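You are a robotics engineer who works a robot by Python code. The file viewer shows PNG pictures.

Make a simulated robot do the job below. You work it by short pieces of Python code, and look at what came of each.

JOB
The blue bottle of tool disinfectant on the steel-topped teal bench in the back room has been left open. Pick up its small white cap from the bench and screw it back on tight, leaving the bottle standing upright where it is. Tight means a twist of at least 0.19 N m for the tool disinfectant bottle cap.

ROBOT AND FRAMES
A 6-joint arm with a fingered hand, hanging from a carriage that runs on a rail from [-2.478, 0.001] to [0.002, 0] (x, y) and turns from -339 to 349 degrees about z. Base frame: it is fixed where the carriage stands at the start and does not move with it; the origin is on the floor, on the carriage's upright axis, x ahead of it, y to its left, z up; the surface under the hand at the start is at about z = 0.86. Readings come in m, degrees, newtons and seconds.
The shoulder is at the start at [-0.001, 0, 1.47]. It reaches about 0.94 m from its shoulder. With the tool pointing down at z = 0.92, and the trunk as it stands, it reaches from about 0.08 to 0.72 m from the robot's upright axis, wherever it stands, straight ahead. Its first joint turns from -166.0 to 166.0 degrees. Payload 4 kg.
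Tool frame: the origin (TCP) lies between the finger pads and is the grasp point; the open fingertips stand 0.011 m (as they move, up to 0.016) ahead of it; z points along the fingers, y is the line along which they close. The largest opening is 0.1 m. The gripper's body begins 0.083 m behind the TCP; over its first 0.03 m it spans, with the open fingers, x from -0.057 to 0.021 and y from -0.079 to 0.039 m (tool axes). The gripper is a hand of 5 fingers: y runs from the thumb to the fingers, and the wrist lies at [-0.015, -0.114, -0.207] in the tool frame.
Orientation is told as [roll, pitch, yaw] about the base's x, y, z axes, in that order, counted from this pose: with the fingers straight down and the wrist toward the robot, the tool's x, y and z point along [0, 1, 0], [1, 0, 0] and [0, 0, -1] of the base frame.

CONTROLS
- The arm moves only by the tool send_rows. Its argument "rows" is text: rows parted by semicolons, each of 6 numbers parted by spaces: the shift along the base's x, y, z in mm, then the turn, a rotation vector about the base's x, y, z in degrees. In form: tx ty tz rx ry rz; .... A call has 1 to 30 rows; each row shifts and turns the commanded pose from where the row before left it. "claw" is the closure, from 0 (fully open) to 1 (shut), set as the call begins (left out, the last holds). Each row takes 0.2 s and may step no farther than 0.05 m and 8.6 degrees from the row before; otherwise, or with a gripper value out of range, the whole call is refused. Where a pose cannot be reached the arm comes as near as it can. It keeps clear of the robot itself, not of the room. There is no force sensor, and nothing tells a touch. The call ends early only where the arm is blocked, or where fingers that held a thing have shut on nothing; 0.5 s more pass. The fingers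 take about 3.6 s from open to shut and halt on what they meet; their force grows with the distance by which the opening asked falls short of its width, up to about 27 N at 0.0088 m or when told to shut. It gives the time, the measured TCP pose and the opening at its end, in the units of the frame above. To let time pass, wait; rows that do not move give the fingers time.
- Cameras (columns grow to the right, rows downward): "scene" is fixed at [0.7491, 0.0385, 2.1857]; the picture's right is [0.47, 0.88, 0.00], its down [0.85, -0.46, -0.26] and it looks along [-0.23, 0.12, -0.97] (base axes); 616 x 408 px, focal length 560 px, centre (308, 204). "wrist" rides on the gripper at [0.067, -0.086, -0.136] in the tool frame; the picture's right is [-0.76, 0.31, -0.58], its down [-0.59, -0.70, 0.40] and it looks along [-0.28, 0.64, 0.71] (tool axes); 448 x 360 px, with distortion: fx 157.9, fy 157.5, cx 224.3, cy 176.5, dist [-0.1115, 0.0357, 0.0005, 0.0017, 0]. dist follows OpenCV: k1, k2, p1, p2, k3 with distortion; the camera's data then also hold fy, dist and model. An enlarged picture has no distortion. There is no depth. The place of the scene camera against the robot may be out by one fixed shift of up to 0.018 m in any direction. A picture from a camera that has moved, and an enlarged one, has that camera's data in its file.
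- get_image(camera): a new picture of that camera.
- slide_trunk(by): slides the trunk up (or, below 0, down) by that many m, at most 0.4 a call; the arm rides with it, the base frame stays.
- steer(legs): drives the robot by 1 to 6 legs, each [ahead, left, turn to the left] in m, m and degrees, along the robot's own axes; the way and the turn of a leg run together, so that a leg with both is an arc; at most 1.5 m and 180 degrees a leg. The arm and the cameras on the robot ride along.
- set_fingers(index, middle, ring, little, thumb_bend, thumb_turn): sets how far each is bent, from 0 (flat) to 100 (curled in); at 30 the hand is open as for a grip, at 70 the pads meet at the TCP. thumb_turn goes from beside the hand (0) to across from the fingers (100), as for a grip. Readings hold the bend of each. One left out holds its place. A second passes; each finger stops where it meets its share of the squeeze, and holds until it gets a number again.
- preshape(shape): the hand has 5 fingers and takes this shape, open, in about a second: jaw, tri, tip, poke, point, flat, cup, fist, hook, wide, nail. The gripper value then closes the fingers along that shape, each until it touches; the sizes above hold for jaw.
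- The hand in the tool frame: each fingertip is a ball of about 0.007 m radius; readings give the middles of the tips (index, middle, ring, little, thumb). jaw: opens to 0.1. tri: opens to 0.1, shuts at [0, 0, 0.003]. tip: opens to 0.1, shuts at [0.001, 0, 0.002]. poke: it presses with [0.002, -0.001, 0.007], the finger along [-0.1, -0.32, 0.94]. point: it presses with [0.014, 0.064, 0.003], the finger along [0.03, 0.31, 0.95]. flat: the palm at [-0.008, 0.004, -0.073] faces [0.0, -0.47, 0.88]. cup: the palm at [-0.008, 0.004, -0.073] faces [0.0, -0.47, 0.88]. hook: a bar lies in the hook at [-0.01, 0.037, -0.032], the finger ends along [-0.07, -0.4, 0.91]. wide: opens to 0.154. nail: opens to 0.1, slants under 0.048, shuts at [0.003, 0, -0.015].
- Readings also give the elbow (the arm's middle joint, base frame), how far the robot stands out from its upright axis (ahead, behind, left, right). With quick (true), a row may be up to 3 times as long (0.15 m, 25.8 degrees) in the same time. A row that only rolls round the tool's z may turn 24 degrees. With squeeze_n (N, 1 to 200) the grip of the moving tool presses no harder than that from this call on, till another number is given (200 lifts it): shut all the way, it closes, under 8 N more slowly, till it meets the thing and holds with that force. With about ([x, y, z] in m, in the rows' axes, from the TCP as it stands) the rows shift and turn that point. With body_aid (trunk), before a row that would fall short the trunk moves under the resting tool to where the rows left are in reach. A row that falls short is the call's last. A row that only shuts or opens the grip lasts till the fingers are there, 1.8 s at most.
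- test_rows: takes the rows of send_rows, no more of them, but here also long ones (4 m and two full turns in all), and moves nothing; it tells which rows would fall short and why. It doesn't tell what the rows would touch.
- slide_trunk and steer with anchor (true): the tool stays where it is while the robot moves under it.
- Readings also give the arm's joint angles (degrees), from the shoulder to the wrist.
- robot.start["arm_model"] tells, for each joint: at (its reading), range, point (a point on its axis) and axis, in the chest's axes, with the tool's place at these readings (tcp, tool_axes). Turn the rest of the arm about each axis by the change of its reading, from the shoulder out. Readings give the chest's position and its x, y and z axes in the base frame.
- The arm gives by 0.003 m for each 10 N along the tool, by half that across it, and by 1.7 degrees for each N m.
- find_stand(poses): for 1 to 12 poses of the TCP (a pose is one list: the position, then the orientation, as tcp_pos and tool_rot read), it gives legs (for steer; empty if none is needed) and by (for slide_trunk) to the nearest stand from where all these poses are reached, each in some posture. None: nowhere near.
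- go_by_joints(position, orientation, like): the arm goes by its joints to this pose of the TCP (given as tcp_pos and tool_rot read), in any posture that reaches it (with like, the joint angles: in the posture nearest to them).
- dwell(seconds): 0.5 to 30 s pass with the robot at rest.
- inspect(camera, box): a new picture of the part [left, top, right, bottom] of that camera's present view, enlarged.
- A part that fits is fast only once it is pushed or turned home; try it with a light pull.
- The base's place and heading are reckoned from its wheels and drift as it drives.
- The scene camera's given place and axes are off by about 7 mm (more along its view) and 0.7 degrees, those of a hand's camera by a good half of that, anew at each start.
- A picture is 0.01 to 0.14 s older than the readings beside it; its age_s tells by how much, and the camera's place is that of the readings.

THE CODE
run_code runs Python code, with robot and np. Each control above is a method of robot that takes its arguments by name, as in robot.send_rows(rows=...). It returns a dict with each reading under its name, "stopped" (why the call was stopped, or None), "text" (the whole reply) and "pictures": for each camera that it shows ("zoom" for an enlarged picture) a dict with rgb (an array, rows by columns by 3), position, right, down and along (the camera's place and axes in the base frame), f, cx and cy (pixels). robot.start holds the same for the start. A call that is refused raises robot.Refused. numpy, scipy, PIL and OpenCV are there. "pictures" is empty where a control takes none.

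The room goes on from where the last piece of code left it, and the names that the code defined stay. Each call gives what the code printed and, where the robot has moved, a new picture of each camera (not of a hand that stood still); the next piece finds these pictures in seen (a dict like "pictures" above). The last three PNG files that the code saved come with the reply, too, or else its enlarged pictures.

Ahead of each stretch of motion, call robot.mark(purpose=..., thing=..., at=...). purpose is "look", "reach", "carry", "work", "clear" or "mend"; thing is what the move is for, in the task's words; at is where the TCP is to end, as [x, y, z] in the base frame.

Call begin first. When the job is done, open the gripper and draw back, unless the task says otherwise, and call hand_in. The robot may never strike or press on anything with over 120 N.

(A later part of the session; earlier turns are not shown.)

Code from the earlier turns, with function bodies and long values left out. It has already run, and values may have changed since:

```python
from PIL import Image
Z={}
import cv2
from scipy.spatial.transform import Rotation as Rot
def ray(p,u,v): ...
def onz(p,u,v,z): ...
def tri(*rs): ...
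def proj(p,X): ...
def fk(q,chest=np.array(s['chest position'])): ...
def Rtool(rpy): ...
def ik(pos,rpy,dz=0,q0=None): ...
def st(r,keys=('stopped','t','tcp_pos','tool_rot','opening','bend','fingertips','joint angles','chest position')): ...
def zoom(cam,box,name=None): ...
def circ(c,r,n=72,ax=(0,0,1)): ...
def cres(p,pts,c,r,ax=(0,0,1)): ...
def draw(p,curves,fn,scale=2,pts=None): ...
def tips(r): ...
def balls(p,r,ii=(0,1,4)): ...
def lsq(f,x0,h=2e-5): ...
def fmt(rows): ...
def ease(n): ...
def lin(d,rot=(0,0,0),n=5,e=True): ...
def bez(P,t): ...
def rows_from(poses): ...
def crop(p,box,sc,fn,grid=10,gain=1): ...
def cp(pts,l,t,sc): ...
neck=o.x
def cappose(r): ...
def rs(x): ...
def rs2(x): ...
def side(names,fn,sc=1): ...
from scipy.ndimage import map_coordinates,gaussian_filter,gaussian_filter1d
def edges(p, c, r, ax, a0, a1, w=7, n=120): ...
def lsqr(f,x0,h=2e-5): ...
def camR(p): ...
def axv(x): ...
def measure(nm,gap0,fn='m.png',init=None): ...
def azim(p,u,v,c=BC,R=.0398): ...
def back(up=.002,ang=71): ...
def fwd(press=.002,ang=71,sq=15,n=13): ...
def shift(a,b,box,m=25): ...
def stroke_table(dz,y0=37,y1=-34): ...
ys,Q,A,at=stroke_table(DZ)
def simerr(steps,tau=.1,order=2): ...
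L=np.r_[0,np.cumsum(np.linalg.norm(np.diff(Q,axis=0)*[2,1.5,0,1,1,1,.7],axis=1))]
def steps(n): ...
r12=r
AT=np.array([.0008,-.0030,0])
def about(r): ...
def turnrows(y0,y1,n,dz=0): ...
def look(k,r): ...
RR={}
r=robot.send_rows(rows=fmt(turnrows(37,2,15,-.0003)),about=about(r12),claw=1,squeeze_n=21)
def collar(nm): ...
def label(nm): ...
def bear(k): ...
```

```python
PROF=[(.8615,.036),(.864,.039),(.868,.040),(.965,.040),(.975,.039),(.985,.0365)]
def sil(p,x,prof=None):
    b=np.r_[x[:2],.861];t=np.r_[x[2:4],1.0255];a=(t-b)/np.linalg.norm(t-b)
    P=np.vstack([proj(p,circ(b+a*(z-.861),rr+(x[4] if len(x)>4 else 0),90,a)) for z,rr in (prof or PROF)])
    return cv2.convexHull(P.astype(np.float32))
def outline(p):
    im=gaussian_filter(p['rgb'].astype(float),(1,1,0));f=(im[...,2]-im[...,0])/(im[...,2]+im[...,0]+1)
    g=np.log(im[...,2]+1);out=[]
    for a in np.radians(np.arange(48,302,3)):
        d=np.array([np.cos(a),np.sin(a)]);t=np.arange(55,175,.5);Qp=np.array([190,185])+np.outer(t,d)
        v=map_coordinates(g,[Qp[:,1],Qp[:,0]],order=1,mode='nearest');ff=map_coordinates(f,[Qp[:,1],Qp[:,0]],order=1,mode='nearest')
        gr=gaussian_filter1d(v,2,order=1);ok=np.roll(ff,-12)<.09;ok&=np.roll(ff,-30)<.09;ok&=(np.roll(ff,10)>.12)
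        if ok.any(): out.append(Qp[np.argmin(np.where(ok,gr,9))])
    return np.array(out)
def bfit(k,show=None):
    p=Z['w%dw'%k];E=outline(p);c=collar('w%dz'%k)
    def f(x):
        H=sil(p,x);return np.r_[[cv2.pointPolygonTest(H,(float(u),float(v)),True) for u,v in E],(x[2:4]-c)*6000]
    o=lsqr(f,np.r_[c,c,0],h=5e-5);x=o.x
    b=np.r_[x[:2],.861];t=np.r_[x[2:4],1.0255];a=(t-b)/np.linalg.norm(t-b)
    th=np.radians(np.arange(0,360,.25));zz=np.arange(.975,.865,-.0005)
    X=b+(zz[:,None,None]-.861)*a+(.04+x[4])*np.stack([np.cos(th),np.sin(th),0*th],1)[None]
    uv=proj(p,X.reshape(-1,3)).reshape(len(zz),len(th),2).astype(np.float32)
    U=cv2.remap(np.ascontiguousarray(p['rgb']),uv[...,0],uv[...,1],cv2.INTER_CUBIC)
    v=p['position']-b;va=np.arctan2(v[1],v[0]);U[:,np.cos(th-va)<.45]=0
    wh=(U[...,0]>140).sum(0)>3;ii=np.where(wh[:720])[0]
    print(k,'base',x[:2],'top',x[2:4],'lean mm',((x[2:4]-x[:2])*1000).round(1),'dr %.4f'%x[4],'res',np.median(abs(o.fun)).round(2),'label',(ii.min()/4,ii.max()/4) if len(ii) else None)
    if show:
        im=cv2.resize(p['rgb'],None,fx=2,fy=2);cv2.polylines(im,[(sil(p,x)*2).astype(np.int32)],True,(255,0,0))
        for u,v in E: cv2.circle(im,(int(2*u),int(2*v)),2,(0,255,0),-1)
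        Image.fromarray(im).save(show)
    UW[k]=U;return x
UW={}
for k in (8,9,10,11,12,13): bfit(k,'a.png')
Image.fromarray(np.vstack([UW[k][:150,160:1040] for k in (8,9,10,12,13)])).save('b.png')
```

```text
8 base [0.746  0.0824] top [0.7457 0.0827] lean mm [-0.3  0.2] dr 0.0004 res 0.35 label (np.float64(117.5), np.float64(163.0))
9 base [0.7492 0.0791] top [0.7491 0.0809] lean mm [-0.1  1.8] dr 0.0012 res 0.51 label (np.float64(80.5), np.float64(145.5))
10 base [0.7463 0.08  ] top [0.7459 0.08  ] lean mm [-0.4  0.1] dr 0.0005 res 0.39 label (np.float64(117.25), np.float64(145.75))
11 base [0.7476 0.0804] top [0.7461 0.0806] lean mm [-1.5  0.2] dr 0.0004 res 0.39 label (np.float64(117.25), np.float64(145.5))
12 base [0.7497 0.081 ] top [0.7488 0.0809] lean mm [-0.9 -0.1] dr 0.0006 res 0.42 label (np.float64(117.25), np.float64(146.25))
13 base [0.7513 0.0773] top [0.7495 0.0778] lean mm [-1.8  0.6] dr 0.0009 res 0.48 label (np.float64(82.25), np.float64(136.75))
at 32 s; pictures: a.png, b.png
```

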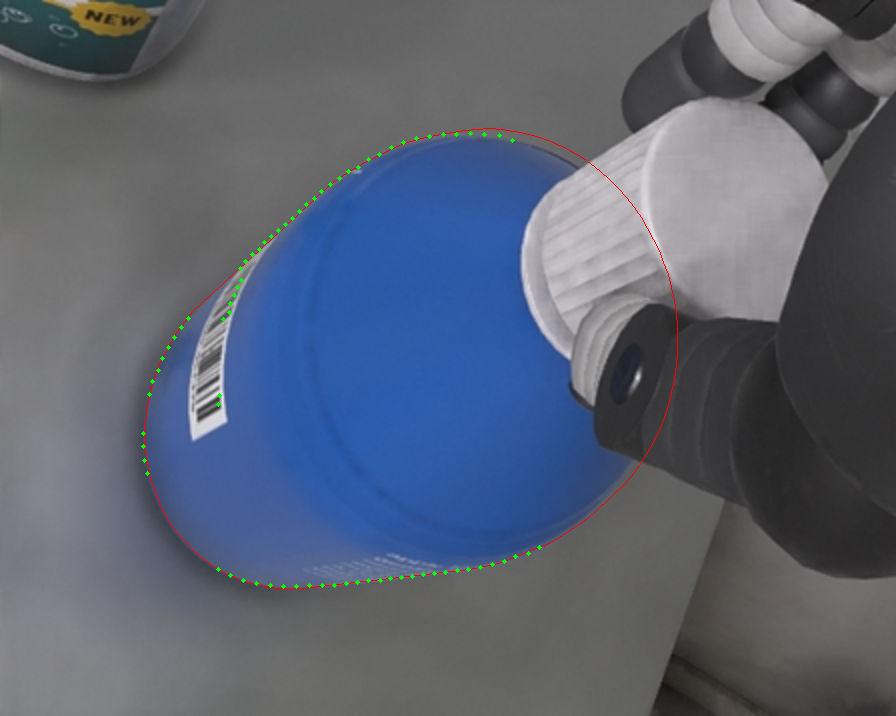

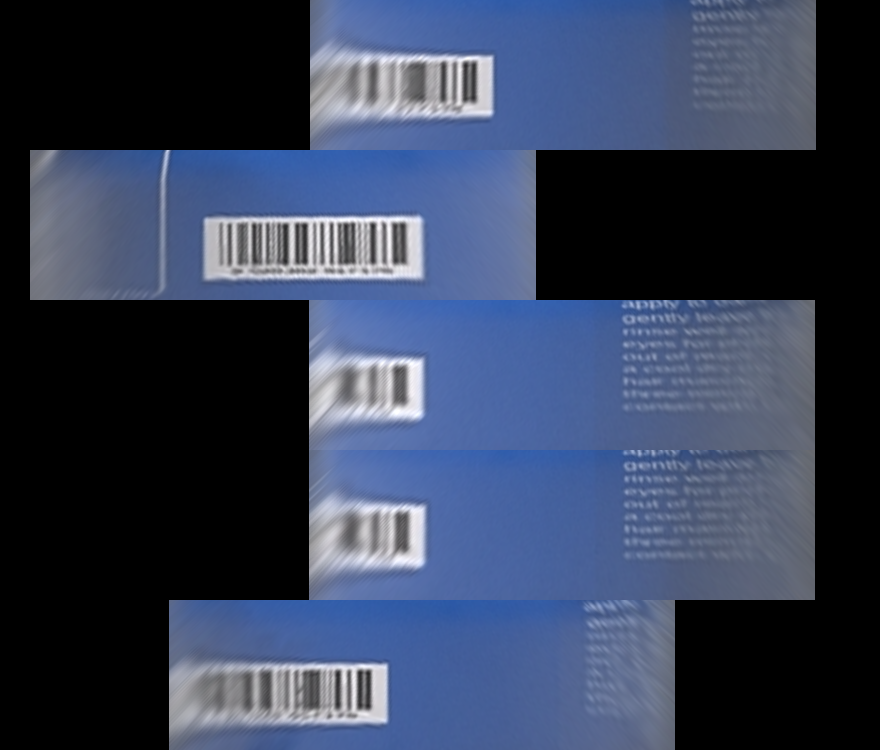

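```python
AT=np.array([-.0008,-.0038,0])
r=robot.send_rows(rows=fmt(turnrows(2,-33,15,-.0004)),about=about(r));st(r);look(14,r)
bfit(14);side(['w13z','w14z'],'a.png',1.6);side(['w13w','w14w'],'c.png',1.6)
```

```text
stopped None
t 35.7
tcp_pos [0.7525, 0.0765, 1.0528]
tool_rot [2.0, -0.5, -32.2]
opening 0.0181
bend [65.0, 63.0, 100.0, 100.0, 56.0, 100.0]
fingertips [[0.0096, 0.0132, 0.0026], [-0.0083, 0.0149, 0.0043], [-0.0231, -0.0191, -0.0552], [-0.0314, -0.0182, -0.0623], [-0.0002, -0.024, 0.0036]]
joint angles [-16.2, 67.0, 0.0, 32.2, 56.1, -58.4, -9.2]
chest position [-0.0012, 0.0002, 1.36]
14 base [0.7494 0.0759] top [0.7494 0.0775] lean mm [0.  1.6] dr 0.0009 res 0.57 label (np.float64(77.0), np.float64(131.0))
at 36 s; pictures: scene, wrist, a.png, c.png
```

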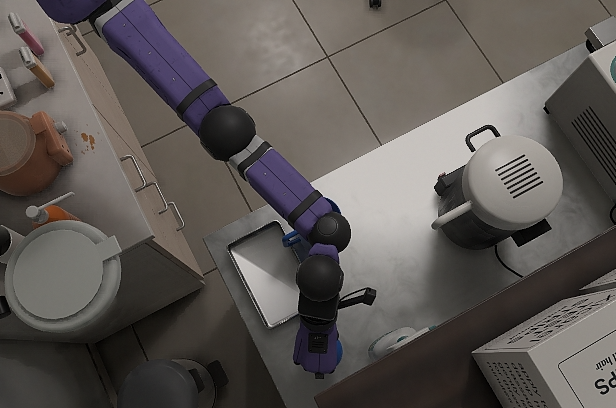

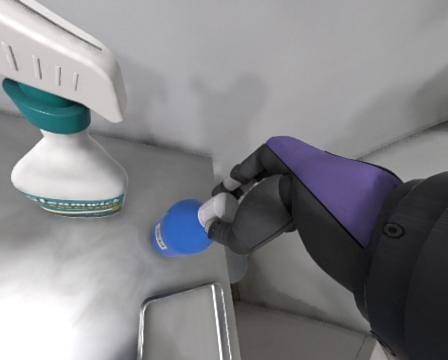

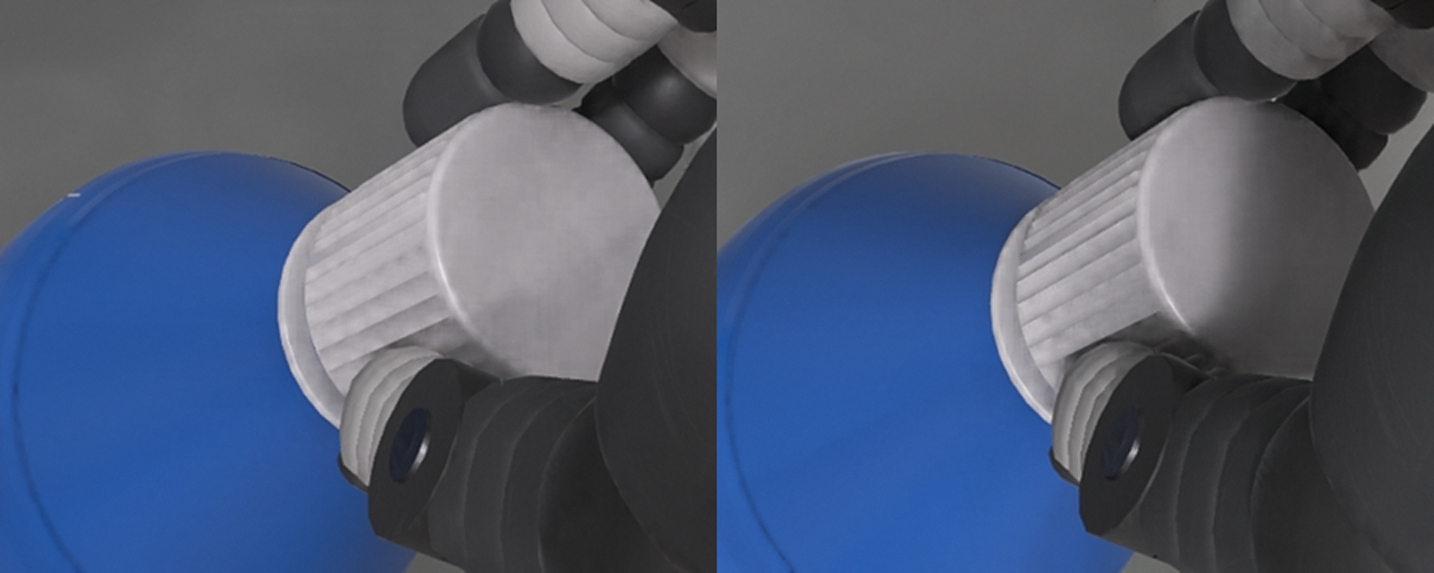

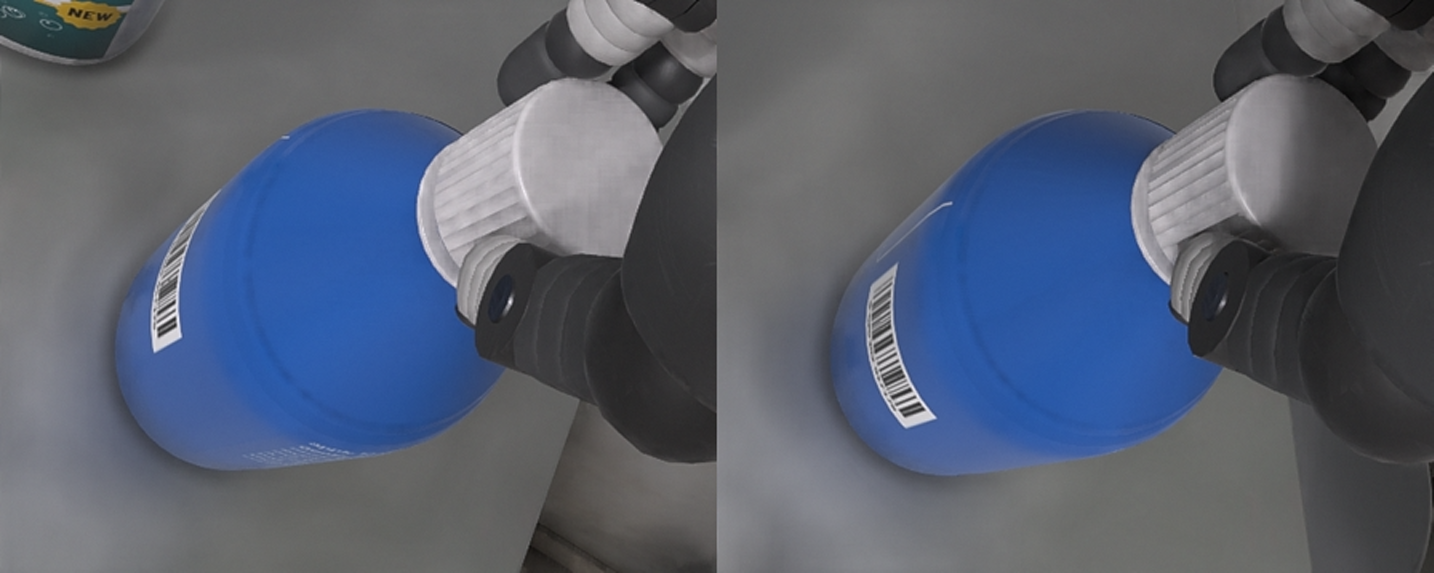

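```python
AT=np.array([-.0002,-.0036,0])
def back(r,up,y0=-33,y1=37,n=15,dxy=(0,0)):
    rows=[[0,0,up*1000/4,0,0,0]]*4+[[dxy[0]*1000/n,dxy[1]*1000/n]+q[2:] for q in turnrows(y0,y1,n)]
    return robot.send_rows(rows=fmt(rows),about=about(r),claw=.52)
robot.mark(purpose='work',thing='small white cap',at=[.752,.080,1.053])
r=back(r,.005);st(r);look(15,r);bfit(15)
print('cap 6->15',shift('w6z','w15z',(225,48,345,110)),'10->15',shift('w10z','w15z',(225,52,335,110)),'collar',shift('w10z','w15z',(160,130,182,240)),'bg',shift('w10z','w15z',(8,4,100,42)))
side(['w10z','w15z'],'a.png',1.6)
```

```text
stopped None
t 39.9
tcp_pos [0.75, 0.0826, 1.0541]
tool_rot [1.6, -0.2, 37.4]
opening 0.0489
bend [51.0, 51.0, 94.0, 96.0, 50.0, 100.0]
fingertips [[0.0093, 0.0313, 0.0036], [-0.0082, 0.0311, 0.0038], [-0.0237, -0.0164, -0.0407], [-0.0329, -0.0163, -0.0489], [-0.0006, -0.0319, 0.0011]]
joint angles [5.2, 73.6, 0.0, 17.9, -46.2, -53.8, 4.5]
chest position [-0.0015, 0.0004, 1.36]
15 base [0.7473 0.0759] top [0.7467 0.0761] lean mm [-0.6  0.2] dr 0.0005 res 0.4 label (np.float64(115.5), np.float64(131.75))
cap 6->15 [13.05 21.09  0.94] 10->15 [-0.97 21.05  0.99] collar [-0.4  19.67  0.98] bg [-4.88  0.95  0.99]
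at 40 s; pictures: scene, wrist, a.png
```

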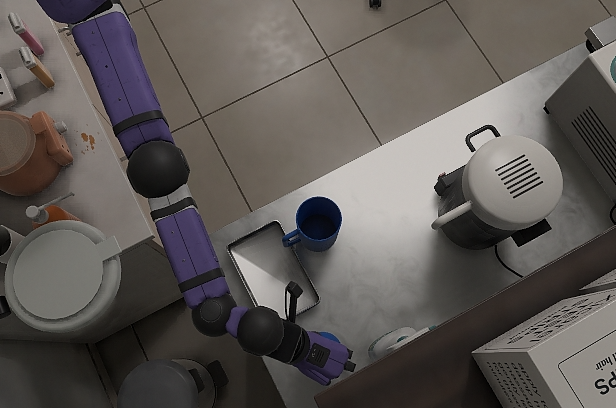

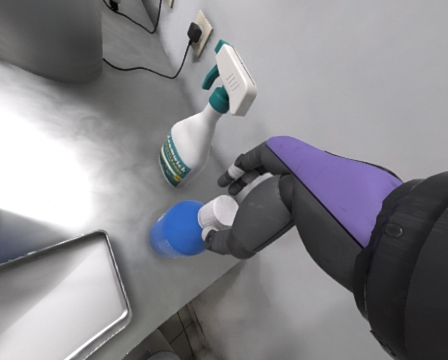

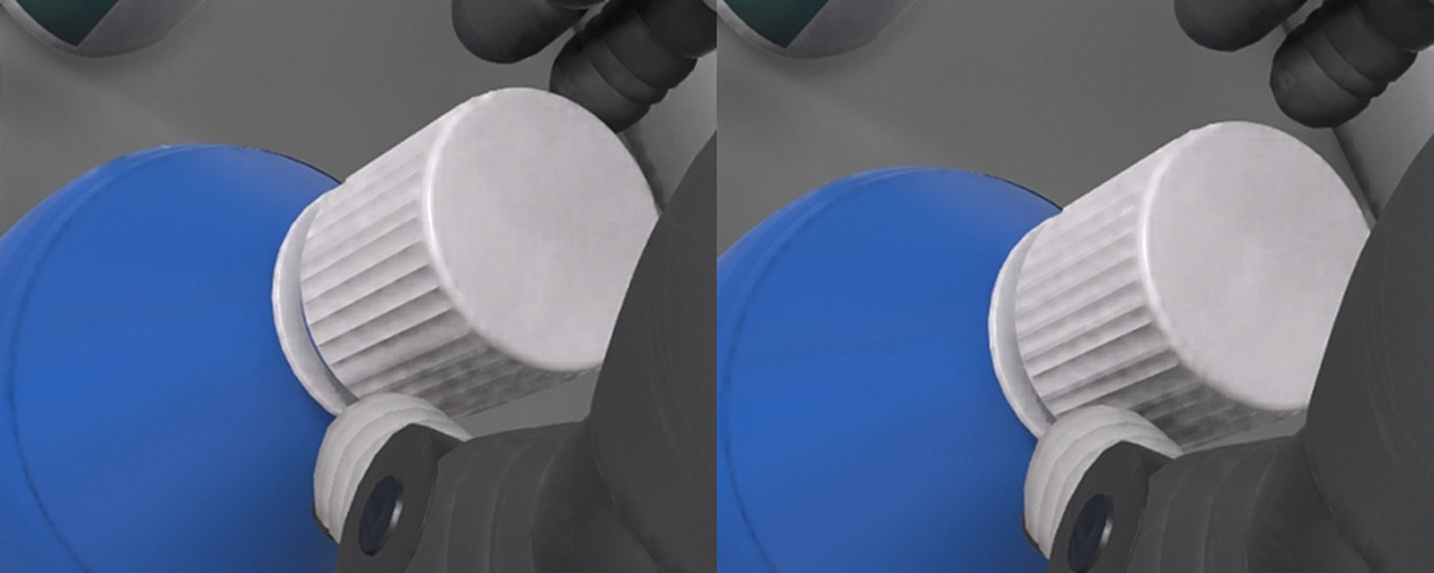

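```python
def offs(k,aim=(6,4)):
    sh=shift('w10z','w%dz'%k,(225,52,335,110),m=35)[:2]+[12.5,.5]
    p=Z['w%dz'%k];c0=np.array([329,141.])
    return sh,(onz(p,*(c0+sh),1.061)-onz(p,*(c0+aim),1.061))[:2]
sh,d=offs(15);print(sh,d)
robot.mark(purpose='work',thing='small white cap',at=[.752,.078,1.05])
r=robot.send_rows(rows=fmt(lin([d[0],d[1],0],n=2)+[[0]*6]*4+lin([0,0,-.005],n=3)),claw=1,squeeze_n=20);st(r);look(16,r);bfit(16);print(offs(16))
side(['w15z','w16z'],'a.png',1.6)
```

```text
[11.53 21.55] [-0.0006 -0.0032]
stopped None
t 42.1
tcp_pos [0.7511, 0.0799, 1.0511]
tool_rot [1.7, -0.4, 37.3]
opening 0.0251
bend [65.0, 62.0, 99.0, 100.0, 57.0, 100.0]
fingertips [[0.0075, 0.0153, 0.0032], [-0.0088, 0.0167, 0.0029], [-0.0231, -0.019, -0.0487], [-0.0312, -0.0182, -0.0588], [-0.0005, -0.0224, 0.0022]]
joint angles [5.5, 72.9, 0.0, 18.9, -46.7, -54.0, 4.8]
chest position [-0.0014, 0.0004, 1.36]
16 base [0.7479 0.0772] top [0.748  0.0767] lean mm [ 0.  -0.6] dr 0.0006 res 0.45 label (np.float64(117.25), np.float64(131.75))
(array([19.21,  0.48]), array([ 0.0031, -0.0005]))
at 42 s; pictures: scene, wrist, a.png
```

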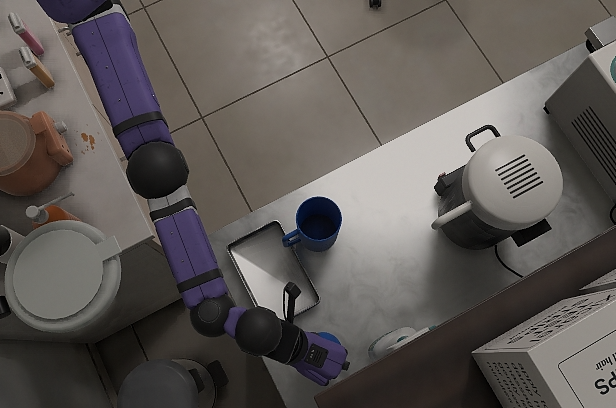

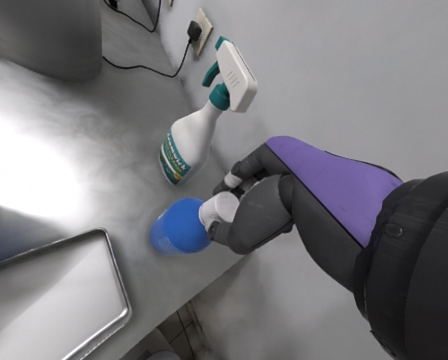

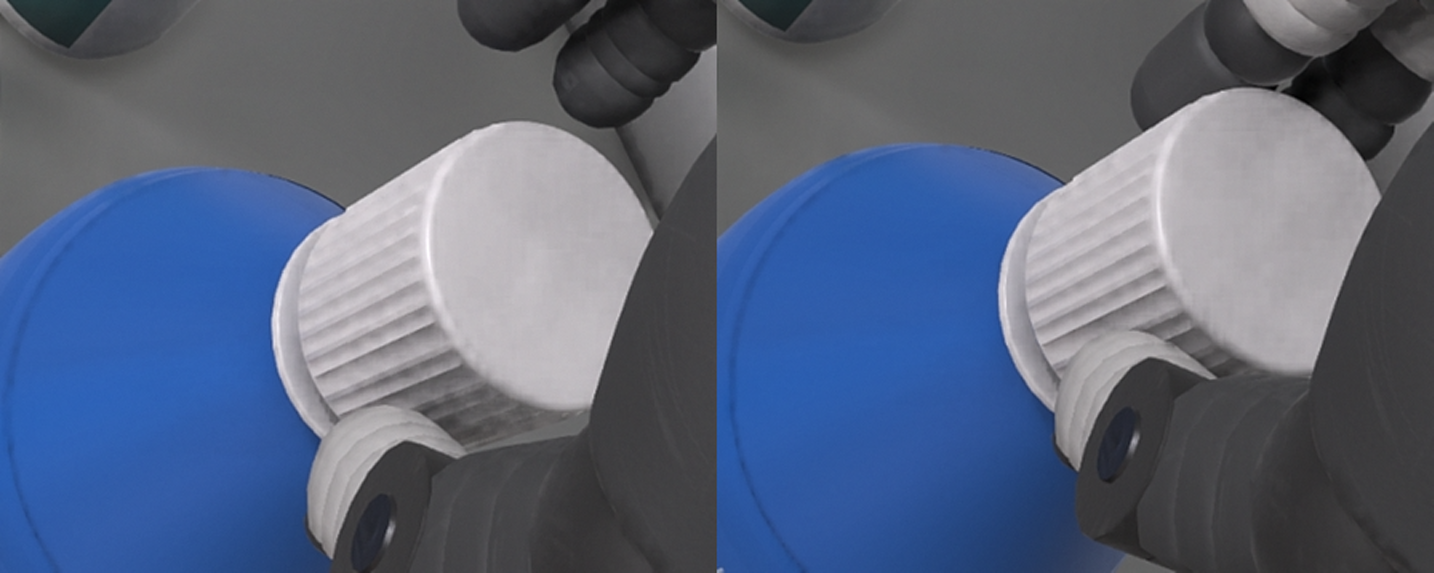

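```python
AT=np.array([-.0025,-.002,0])
rows=np.array(turnrows(37,-33,26,-.0007),float);rows[:2,2]-=.7
r=robot.send_rows(rows=fmt(rows),about=about(r));st(r);look(17,r)
bfit(17);print(offs(17));side(['w14z','w17z'],'a.png',1.6);side(['w14w','w17w'],'c.png',1.6)
```

```text
stopped None
t 47.7
tcp_pos [0.755, 0.0765, 1.0502]
tool_rot [1.8, -0.1, -32.2]
opening 0.0248
bend [66.0, 62.0, 100.0, 100.0, 56.0, 100.0]
fingertips [[0.0086, 0.0149, 0.0024], [-0.0101, 0.0167, 0.0026], [-0.0233, -0.0196, -0.0548], [-0.0317, -0.0162, -0.0616], [-0.0005, -0.0224, 0.0022]]
joint angles [-16.0, 67.6, 0.0, 30.4, 54.9, -58.0, -8.0]
chest position [0.0003, -0.0001, 1.3588]
17 base [0.7517 0.076 ] top [0.7521 0.0774] lean mm [0.4 1.5] dr 0.0006 res 0.96 label (np.float64(60.25), np.float64(115.75))
(array([ 6.34, 11.48]), array([-0.0013,  0.0002]))
at 48 s; pictures: scene, wrist, a.png, c.png
```

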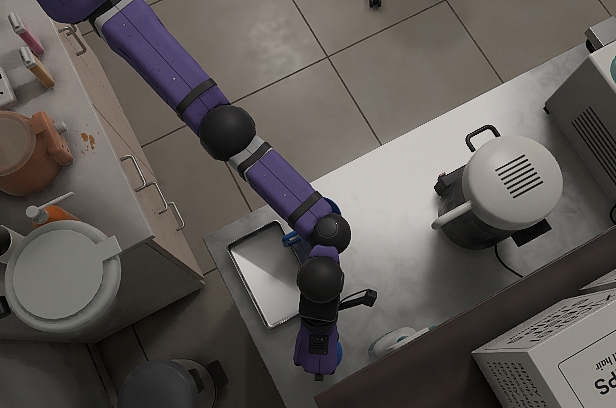

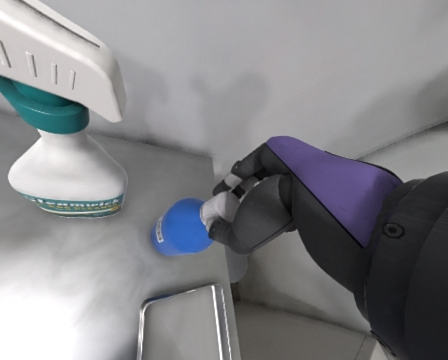

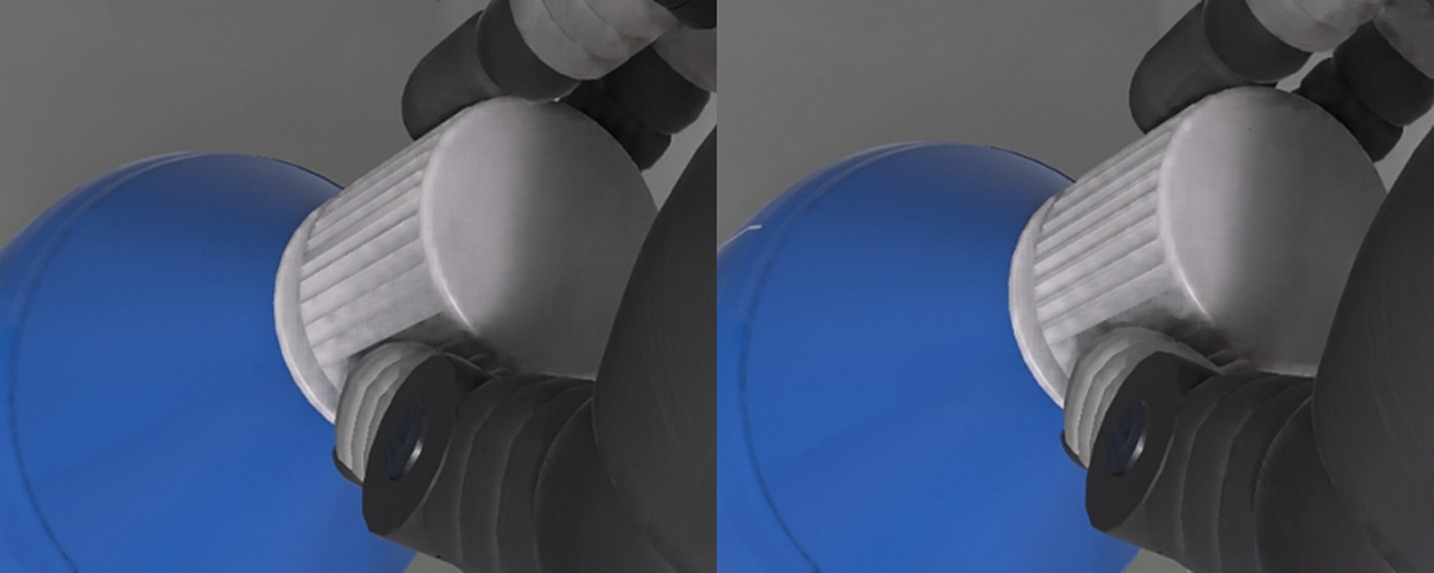

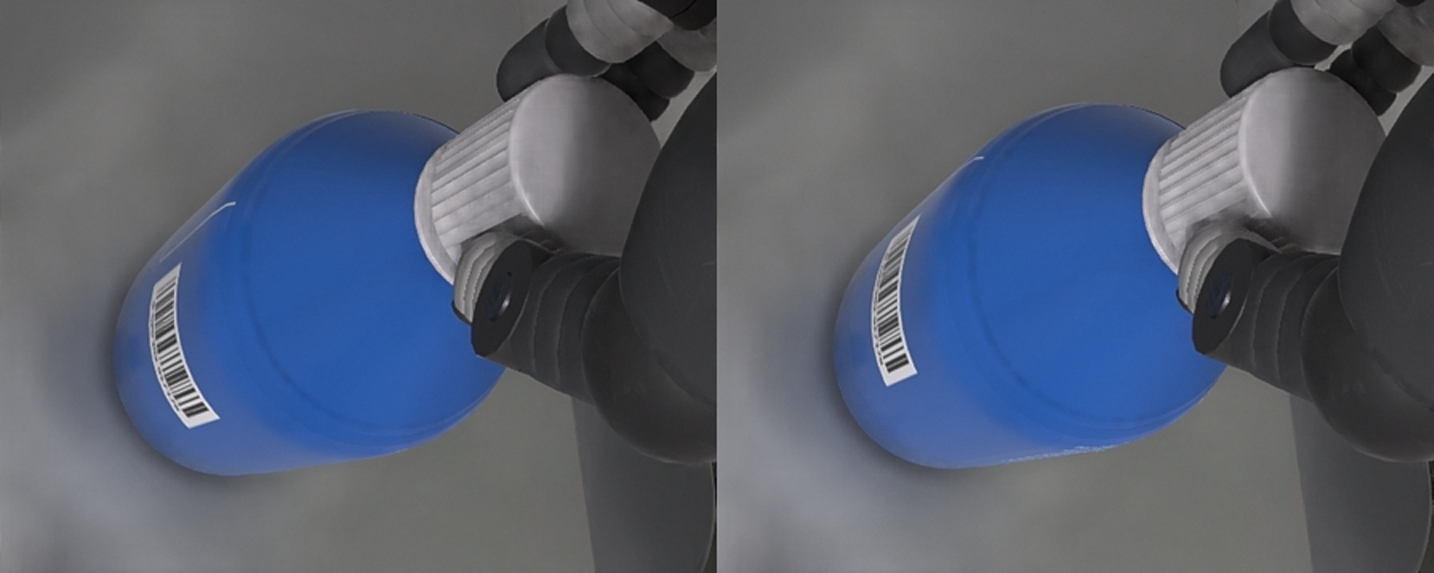

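```python
AT=np.array([-.0015,-.002,0])
robot.mark(purpose='work',thing='small white cap',at=[.749,.084,1.051])
tr=np.array(turnrows(-33,37,18),float);w=tr[:,5]/70;tr[:,0]=-3.5*w;tr[:,1]=5.5*w
rows=lin([0,0,.008],n=4)+list(tr)
r=robot.send_rows(rows=fmt(rows),about=about(r));st(r);look(18,r)
bfit(18);side(['w16z','w18z'],'a.png',1.6);side(['w8w','w18w'],'c.png',1.6)
```

```text
stopped None
t 52.6
tcp_pos [0.7471, 0.0844, 1.0539]
tool_rot [1.7, -0.3, 37.5]
opening 0.0228
bend [65.0, 62.0, 100.0, 100.0, 57.0, 100.0]
fingertips [[0.0084, 0.0152, 0.0026], [-0.0069, 0.0175, 0.0031], [-0.0228, -0.02, -0.0538], [-0.0322, -0.0171, -0.0625], [-0.0011, -0.0229, 0.002]]
joint angles [5.2, 71.8, 0.0, 21.7, -48.4, -55.2, 7.2]
chest position [-0.0021, -0.0001, 1.3597]
18 base [0.7457 0.0809] top [0.7467 0.0813] lean mm [1.  0.4] dr 0.0012 res 0.51 label (np.float64(122.0), np.float64(179.75))
at 53 s; pictures: scene, wrist, a.png, c.png
```

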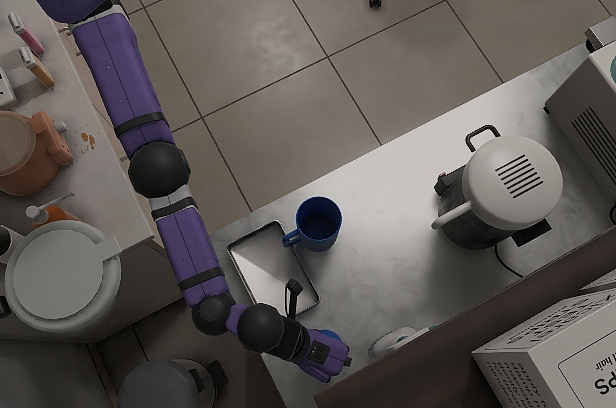

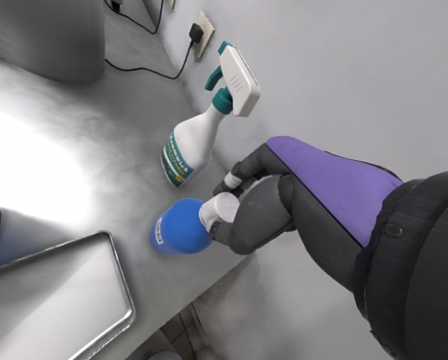

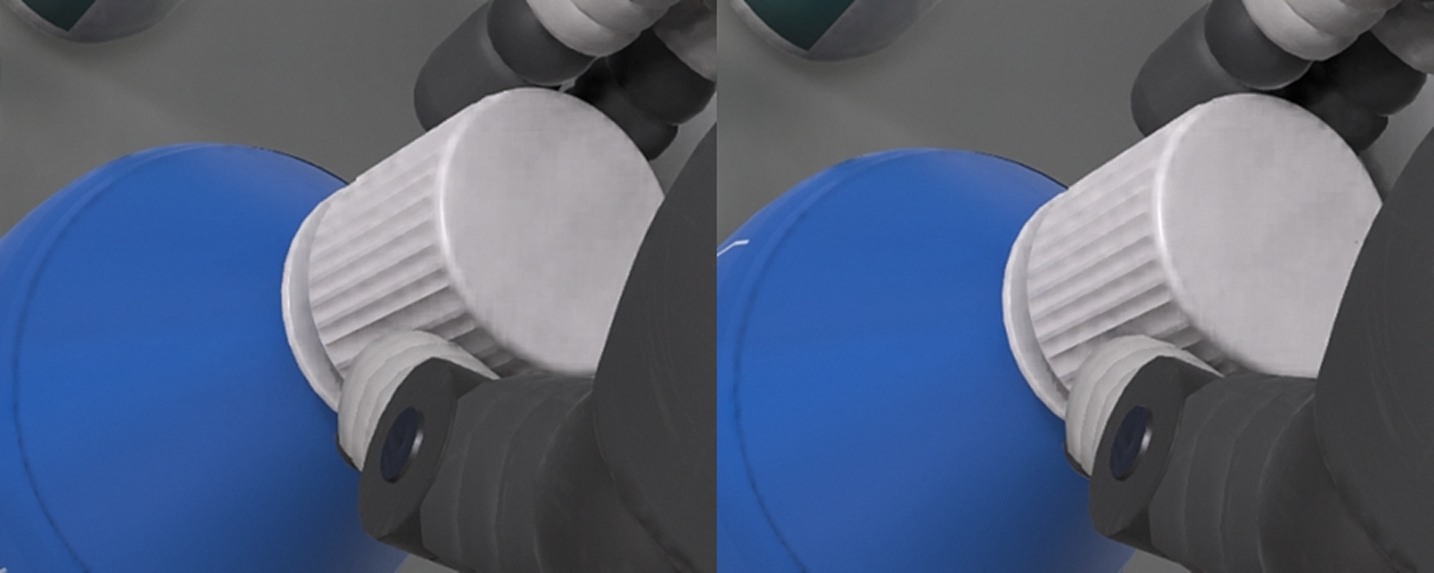

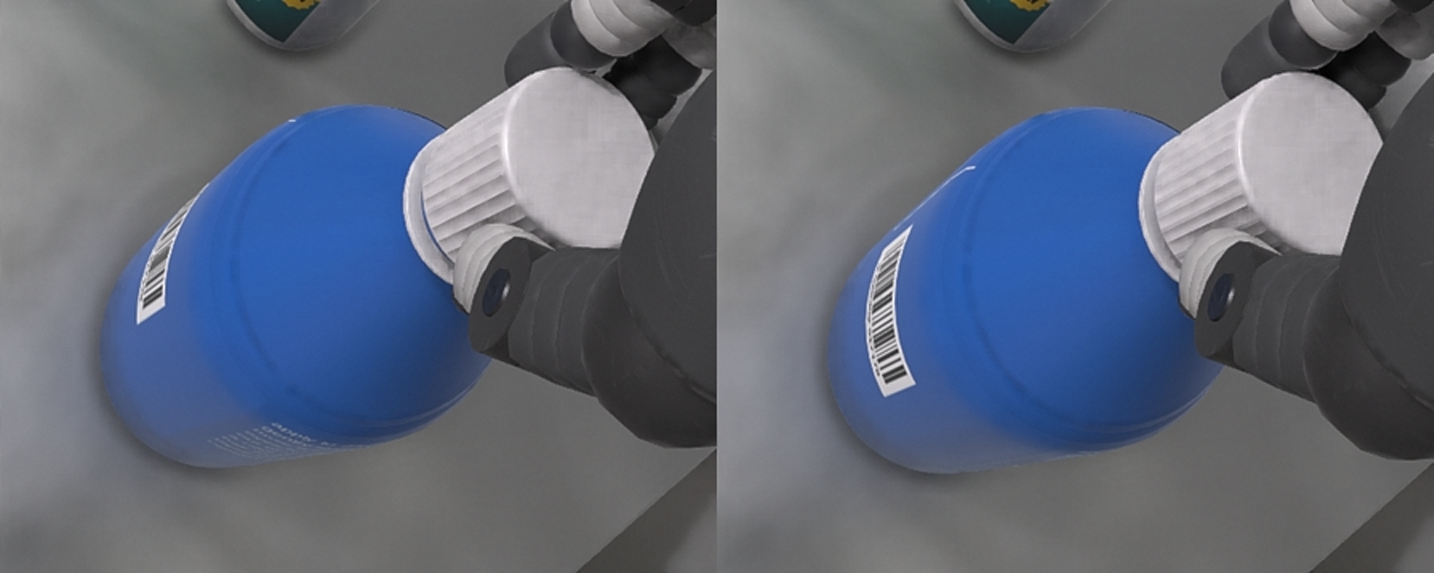

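```python
def lab(k):
    U=UW[k];wh=((U[40:130,:,0]>135).sum(0)>3).astype(np.uint8)[None]
    wh=cv2.morphologyEx(wh,cv2.MORPH_CLOSE,np.ones((1,9)));n,lb,stt,_=cv2.connectedComponentsWithStats(wh);i=1+np.argmax(stt[1:,4])
    return stt[i,0]/4,(stt[i,0]+stt[i,2]-1)/4
print([(k,lab(k)) for k in (8,17,18)])
robot.mark(purpose='work',thing='small white cap',at=[.750,.081,1.05])
rows=lin([0,0,-.0085],n=4)+turnrows(37,-33,24,-.0006)
r=robot.send_rows(rows=fmt(rows),about=about(r));st(r);look(19,r)
bfit(19);print(lab(19));side(['w17z','w19z'],'a.png',1.6);side(['w17w','w19w'],'c.png',1.6)
```

```text
[(8, (np.float64(117.5), np.float64(163.0))), (17, (np.float64(60.0), np.float64(115.75))), (18, (np.float64(133.0), np.float64(187.75)))]
stopped None
t 58.5
tcp_pos [0.7512, 0.0817, 1.051]
tool_rot [1.9, -0.5, -32.2]
opening 0.0238
bend [66.0, 62.0, 100.0, 100.0, 57.0, 100.0]
fingertips [[0.0084, 0.0152, 0.0026], [-0.0082, 0.0165, 0.0028], [-0.0228, -0.02, -0.0538], [-0.0322, -0.0171, -0.0625], [-0.0011, -0.0229, 0.002]]
joint angles [-16.7, 66.7, 0.0, 32.3, 56.7, -58.1, -9.3]
chest position [-0.0013, -0.0004, 1.3595]
19 base [0.7488 0.0813] top [0.7485 0.0816] lean mm [-0.3  0.3] dr 0.0007 res 0.66 label (np.float64(50.5), np.float64(159.25))
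(np.float64(104.5), np.float64(159.5))
at 59 s; pictures: scene, wrist, a.png, c.png
```

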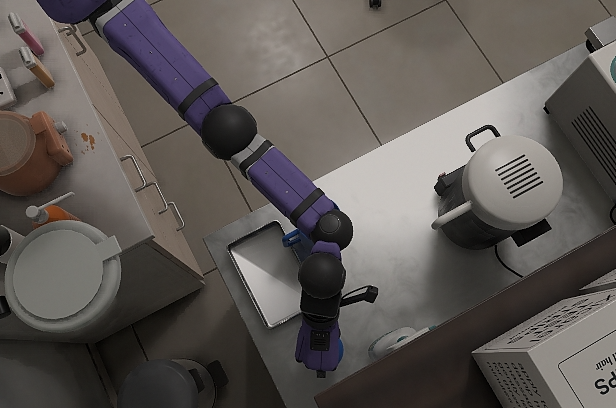

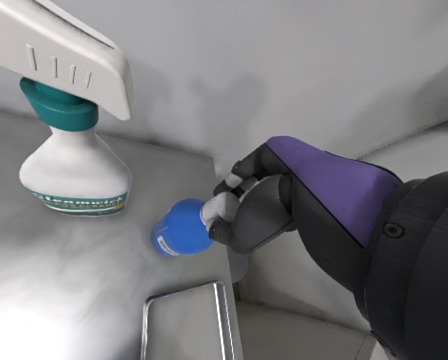

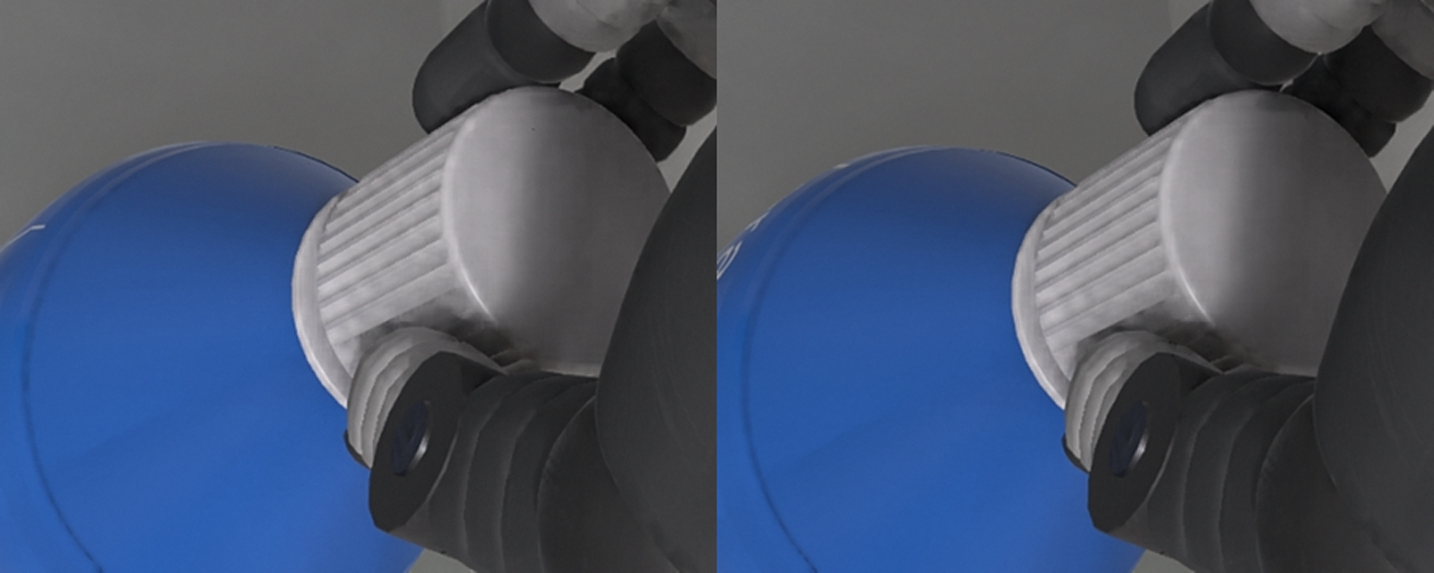

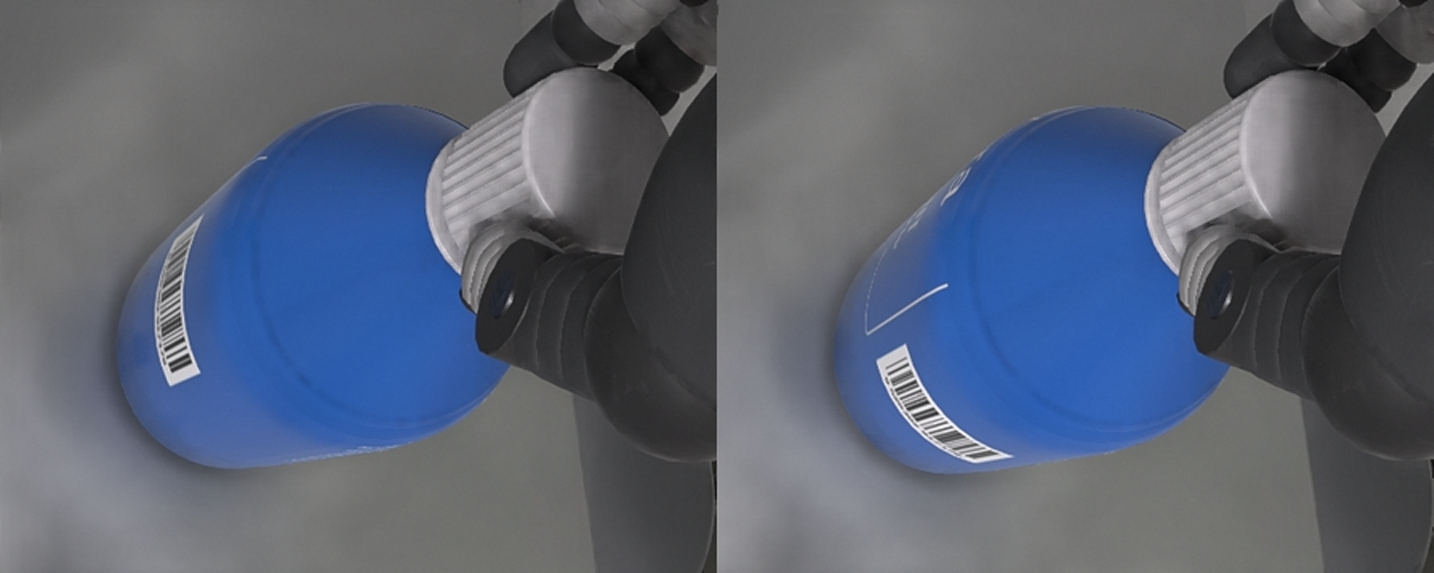

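```python
def prof(k):
    p=Z['w%dz'%k];c=collar('w%dz'%k);v=p['position'][:2]-c;va=np.arctan2(v[1],v[0])
    th=va+np.radians(np.arange(-50,50,.25));zz=np.arange(1.068,1.018,-.0001)
    X=np.zeros((len(zz),len(th),3));X[...,0]=c[0]+.0162*np.cos(th);X[...,1]=c[1]+.0162*np.sin(th);X[...,2]=zz[:,None]
    uv=proj(p,X.reshape(-1,3)).reshape(len(zz),len(th),2).astype(np.float32)
    return cv2.remap(np.ascontiguousarray(p['rgb']),uv[...,0],uv[...,1],cv2.INTER_CUBIC)
def strip(ks,fn):
    im=np.hstack([prof(k)[:,110:290] for k in ks]).copy()
    for y in range(0,500,50): im[y,::6]=(255,0,0)
    Image.fromarray(im).save(fn)
strip((8,10,15,16,18,9,14,17,19),'a.png')
```

```text
at 59 s; pictures: a.png
```

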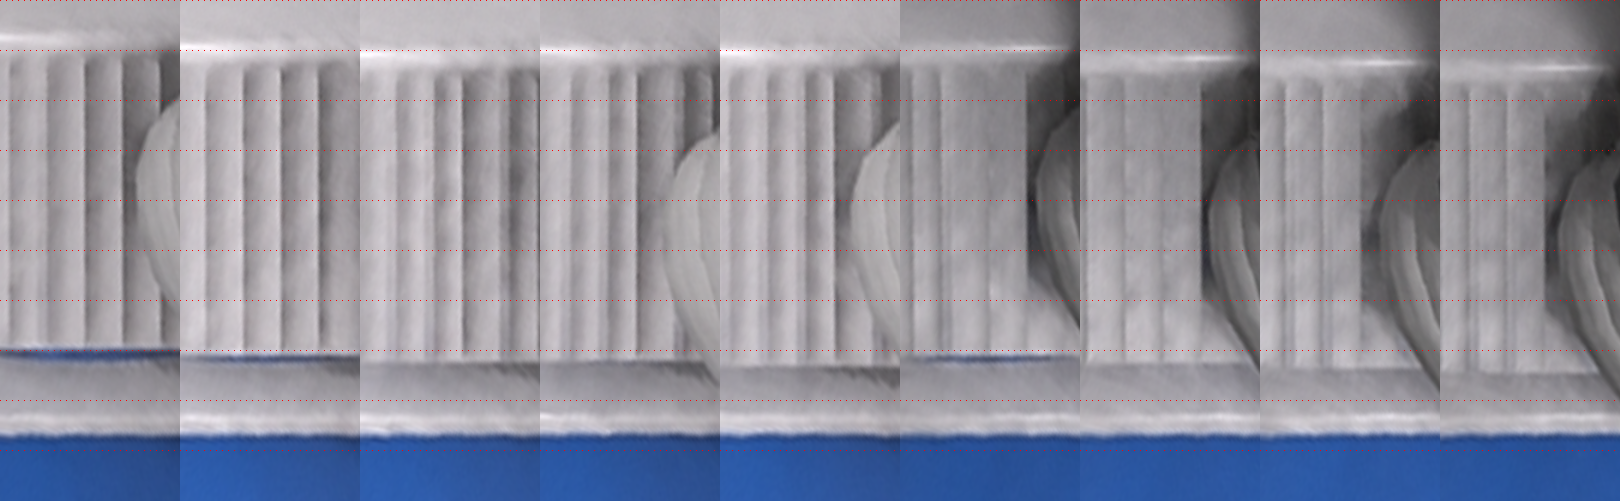

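```python
robot.mark(purpose='work',thing='small white cap',at=[.748,.084,1.05])
rows=lin([0,0,.0085],n=4)+turnrows(-33,37,17)+lin([0,0,-.0115],n=6)
r=robot.send_rows(rows=fmt(rows),about=about(r));st(r);look(20,r)
bfit(20);print(lab(20));side(['w18z','w20z'],'a.png',1.6);side(['w18w','w20w'],'c.png',1.6)
```

```text
stopped None
t 64.1
tcp_pos [0.7505, 0.0853, 1.0501]
tool_rot [1.7, -0.2, 37.5]
opening 0.0247
bend [66.0, 63.0, 100.0, 100.0, 56.0, 100.0]
fingertips [[0.0086, 0.0146, 0.0031], [-0.0082, 0.0165, 0.0028], [-0.0228, -0.02, -0.0538], [-0.0322, -0.0171, -0.0625], [-0.0005, -0.0235, 0.0016]]
joint angles [5.0, 72.3, 0.0, 19.9, -46.7, -54.4, 5.3]
chest position [-0.0013, -0.0004, 1.3596]
20 base [0.7445 0.0835] top [0.7473 0.0819] lean mm [ 2.8 -1.6] dr 0.0010 res 0.59 label (np.float64(117.25), np.float64(179.75))
(np.float64(172.25), np.float64(226.25))
at 64 s; pictures: scene, wrist, a.png, c.png
```

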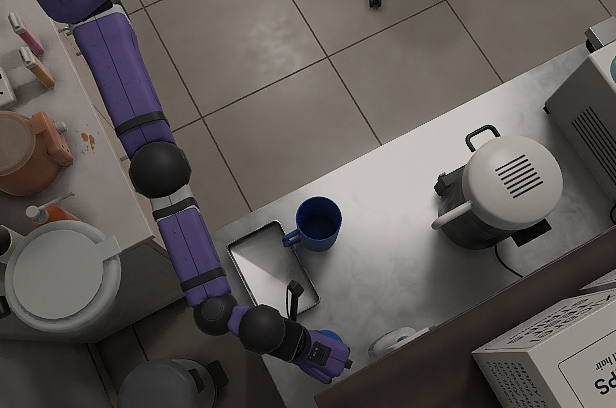

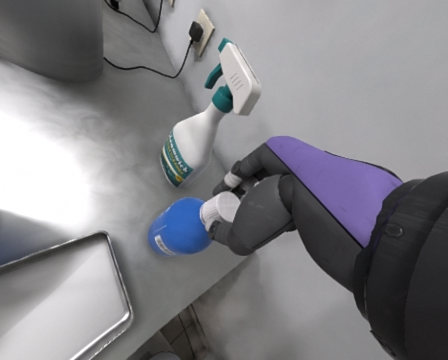

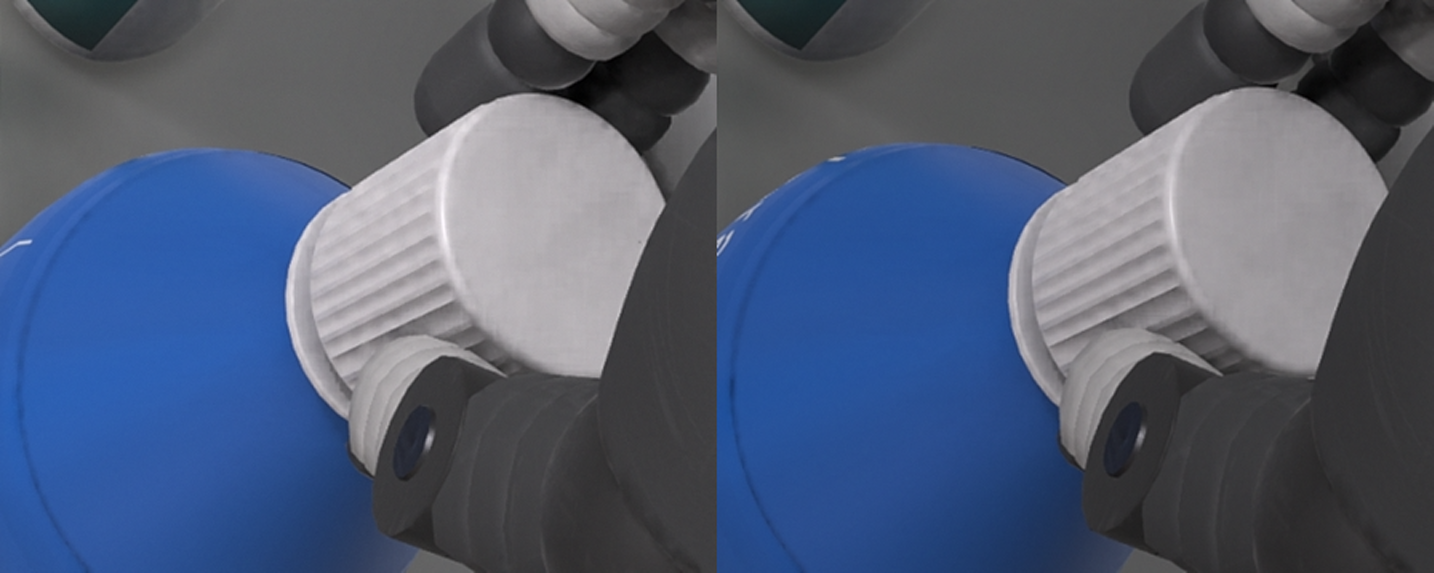

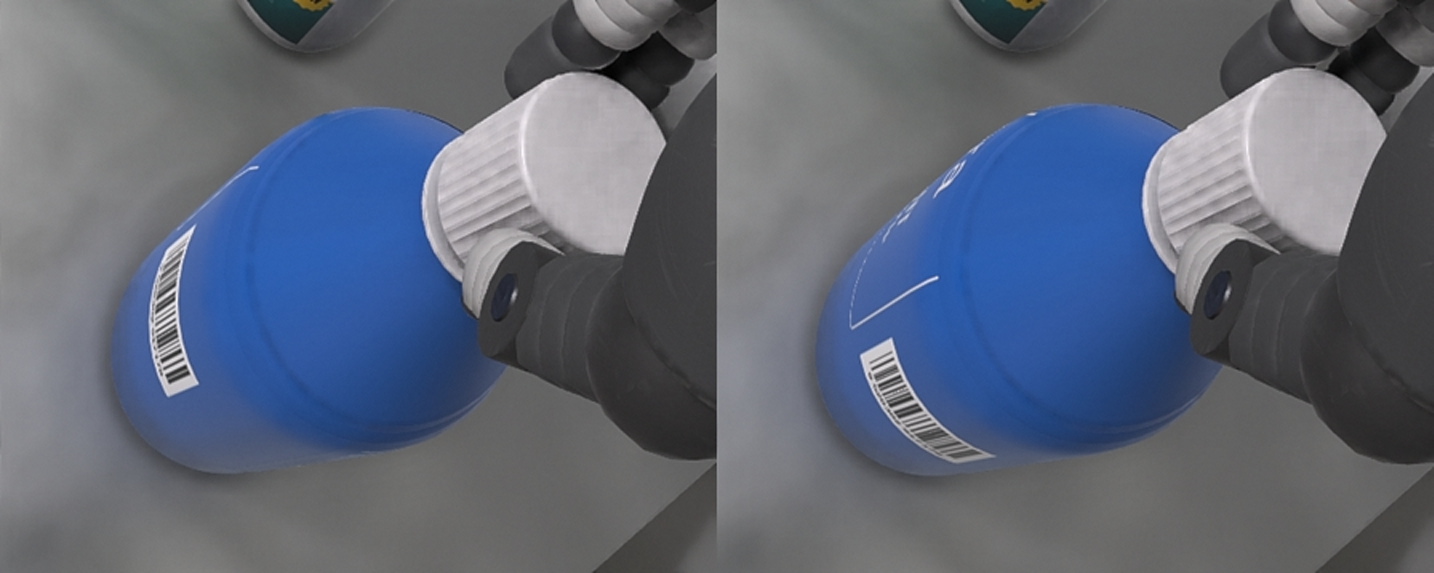

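```python
robot.mark(purpose='work',thing='small white cap',at=[.749,.083,1.05])
rows=lin([-.0033,.0017,0],n=3)+turnrows(37,10,13,-.0003)
r=robot.send_rows(rows=fmt(rows),about=about(r));st(r);look(21,r)
bfit(21);print(lab(21));side(['w20z','w21z'],'a.png',1.6);side(['w20w','w21w'],'c.png',1.6)
```

```text
stopped None
t 67.7
tcp_pos [0.7474, 0.0856, 1.0492]
tool_rot [1.9, -0.4, 10.5]
opening 0.0247
bend [66.0, 63.0, 100.0, 100.0, 58.0, 100.0]
fingertips [[0.0091, 0.0143, 0.0033], [-0.0082, 0.0165, 0.0028], [-0.0228, -0.02, -0.0538], [-0.0322, -0.0171, -0.0625], [-0.0006, -0.0226, 0.002]]
joint angles [-1.0, 54.9, 0.0, 55.7, -24.3, -72.3, 16.8]
chest position [-0.0012, -0.0004, 1.3595]
21 base [0.7459 0.0837] top [0.7459 0.0831] lean mm [-0.  -0.7] dr 0.0005 res 0.55 label (np.float64(95.5), np.float64(179.75))
(np.float64(168.75), np.float64(208.5))
at 68 s; pictures: scene, wrist, a.png, c.png
```

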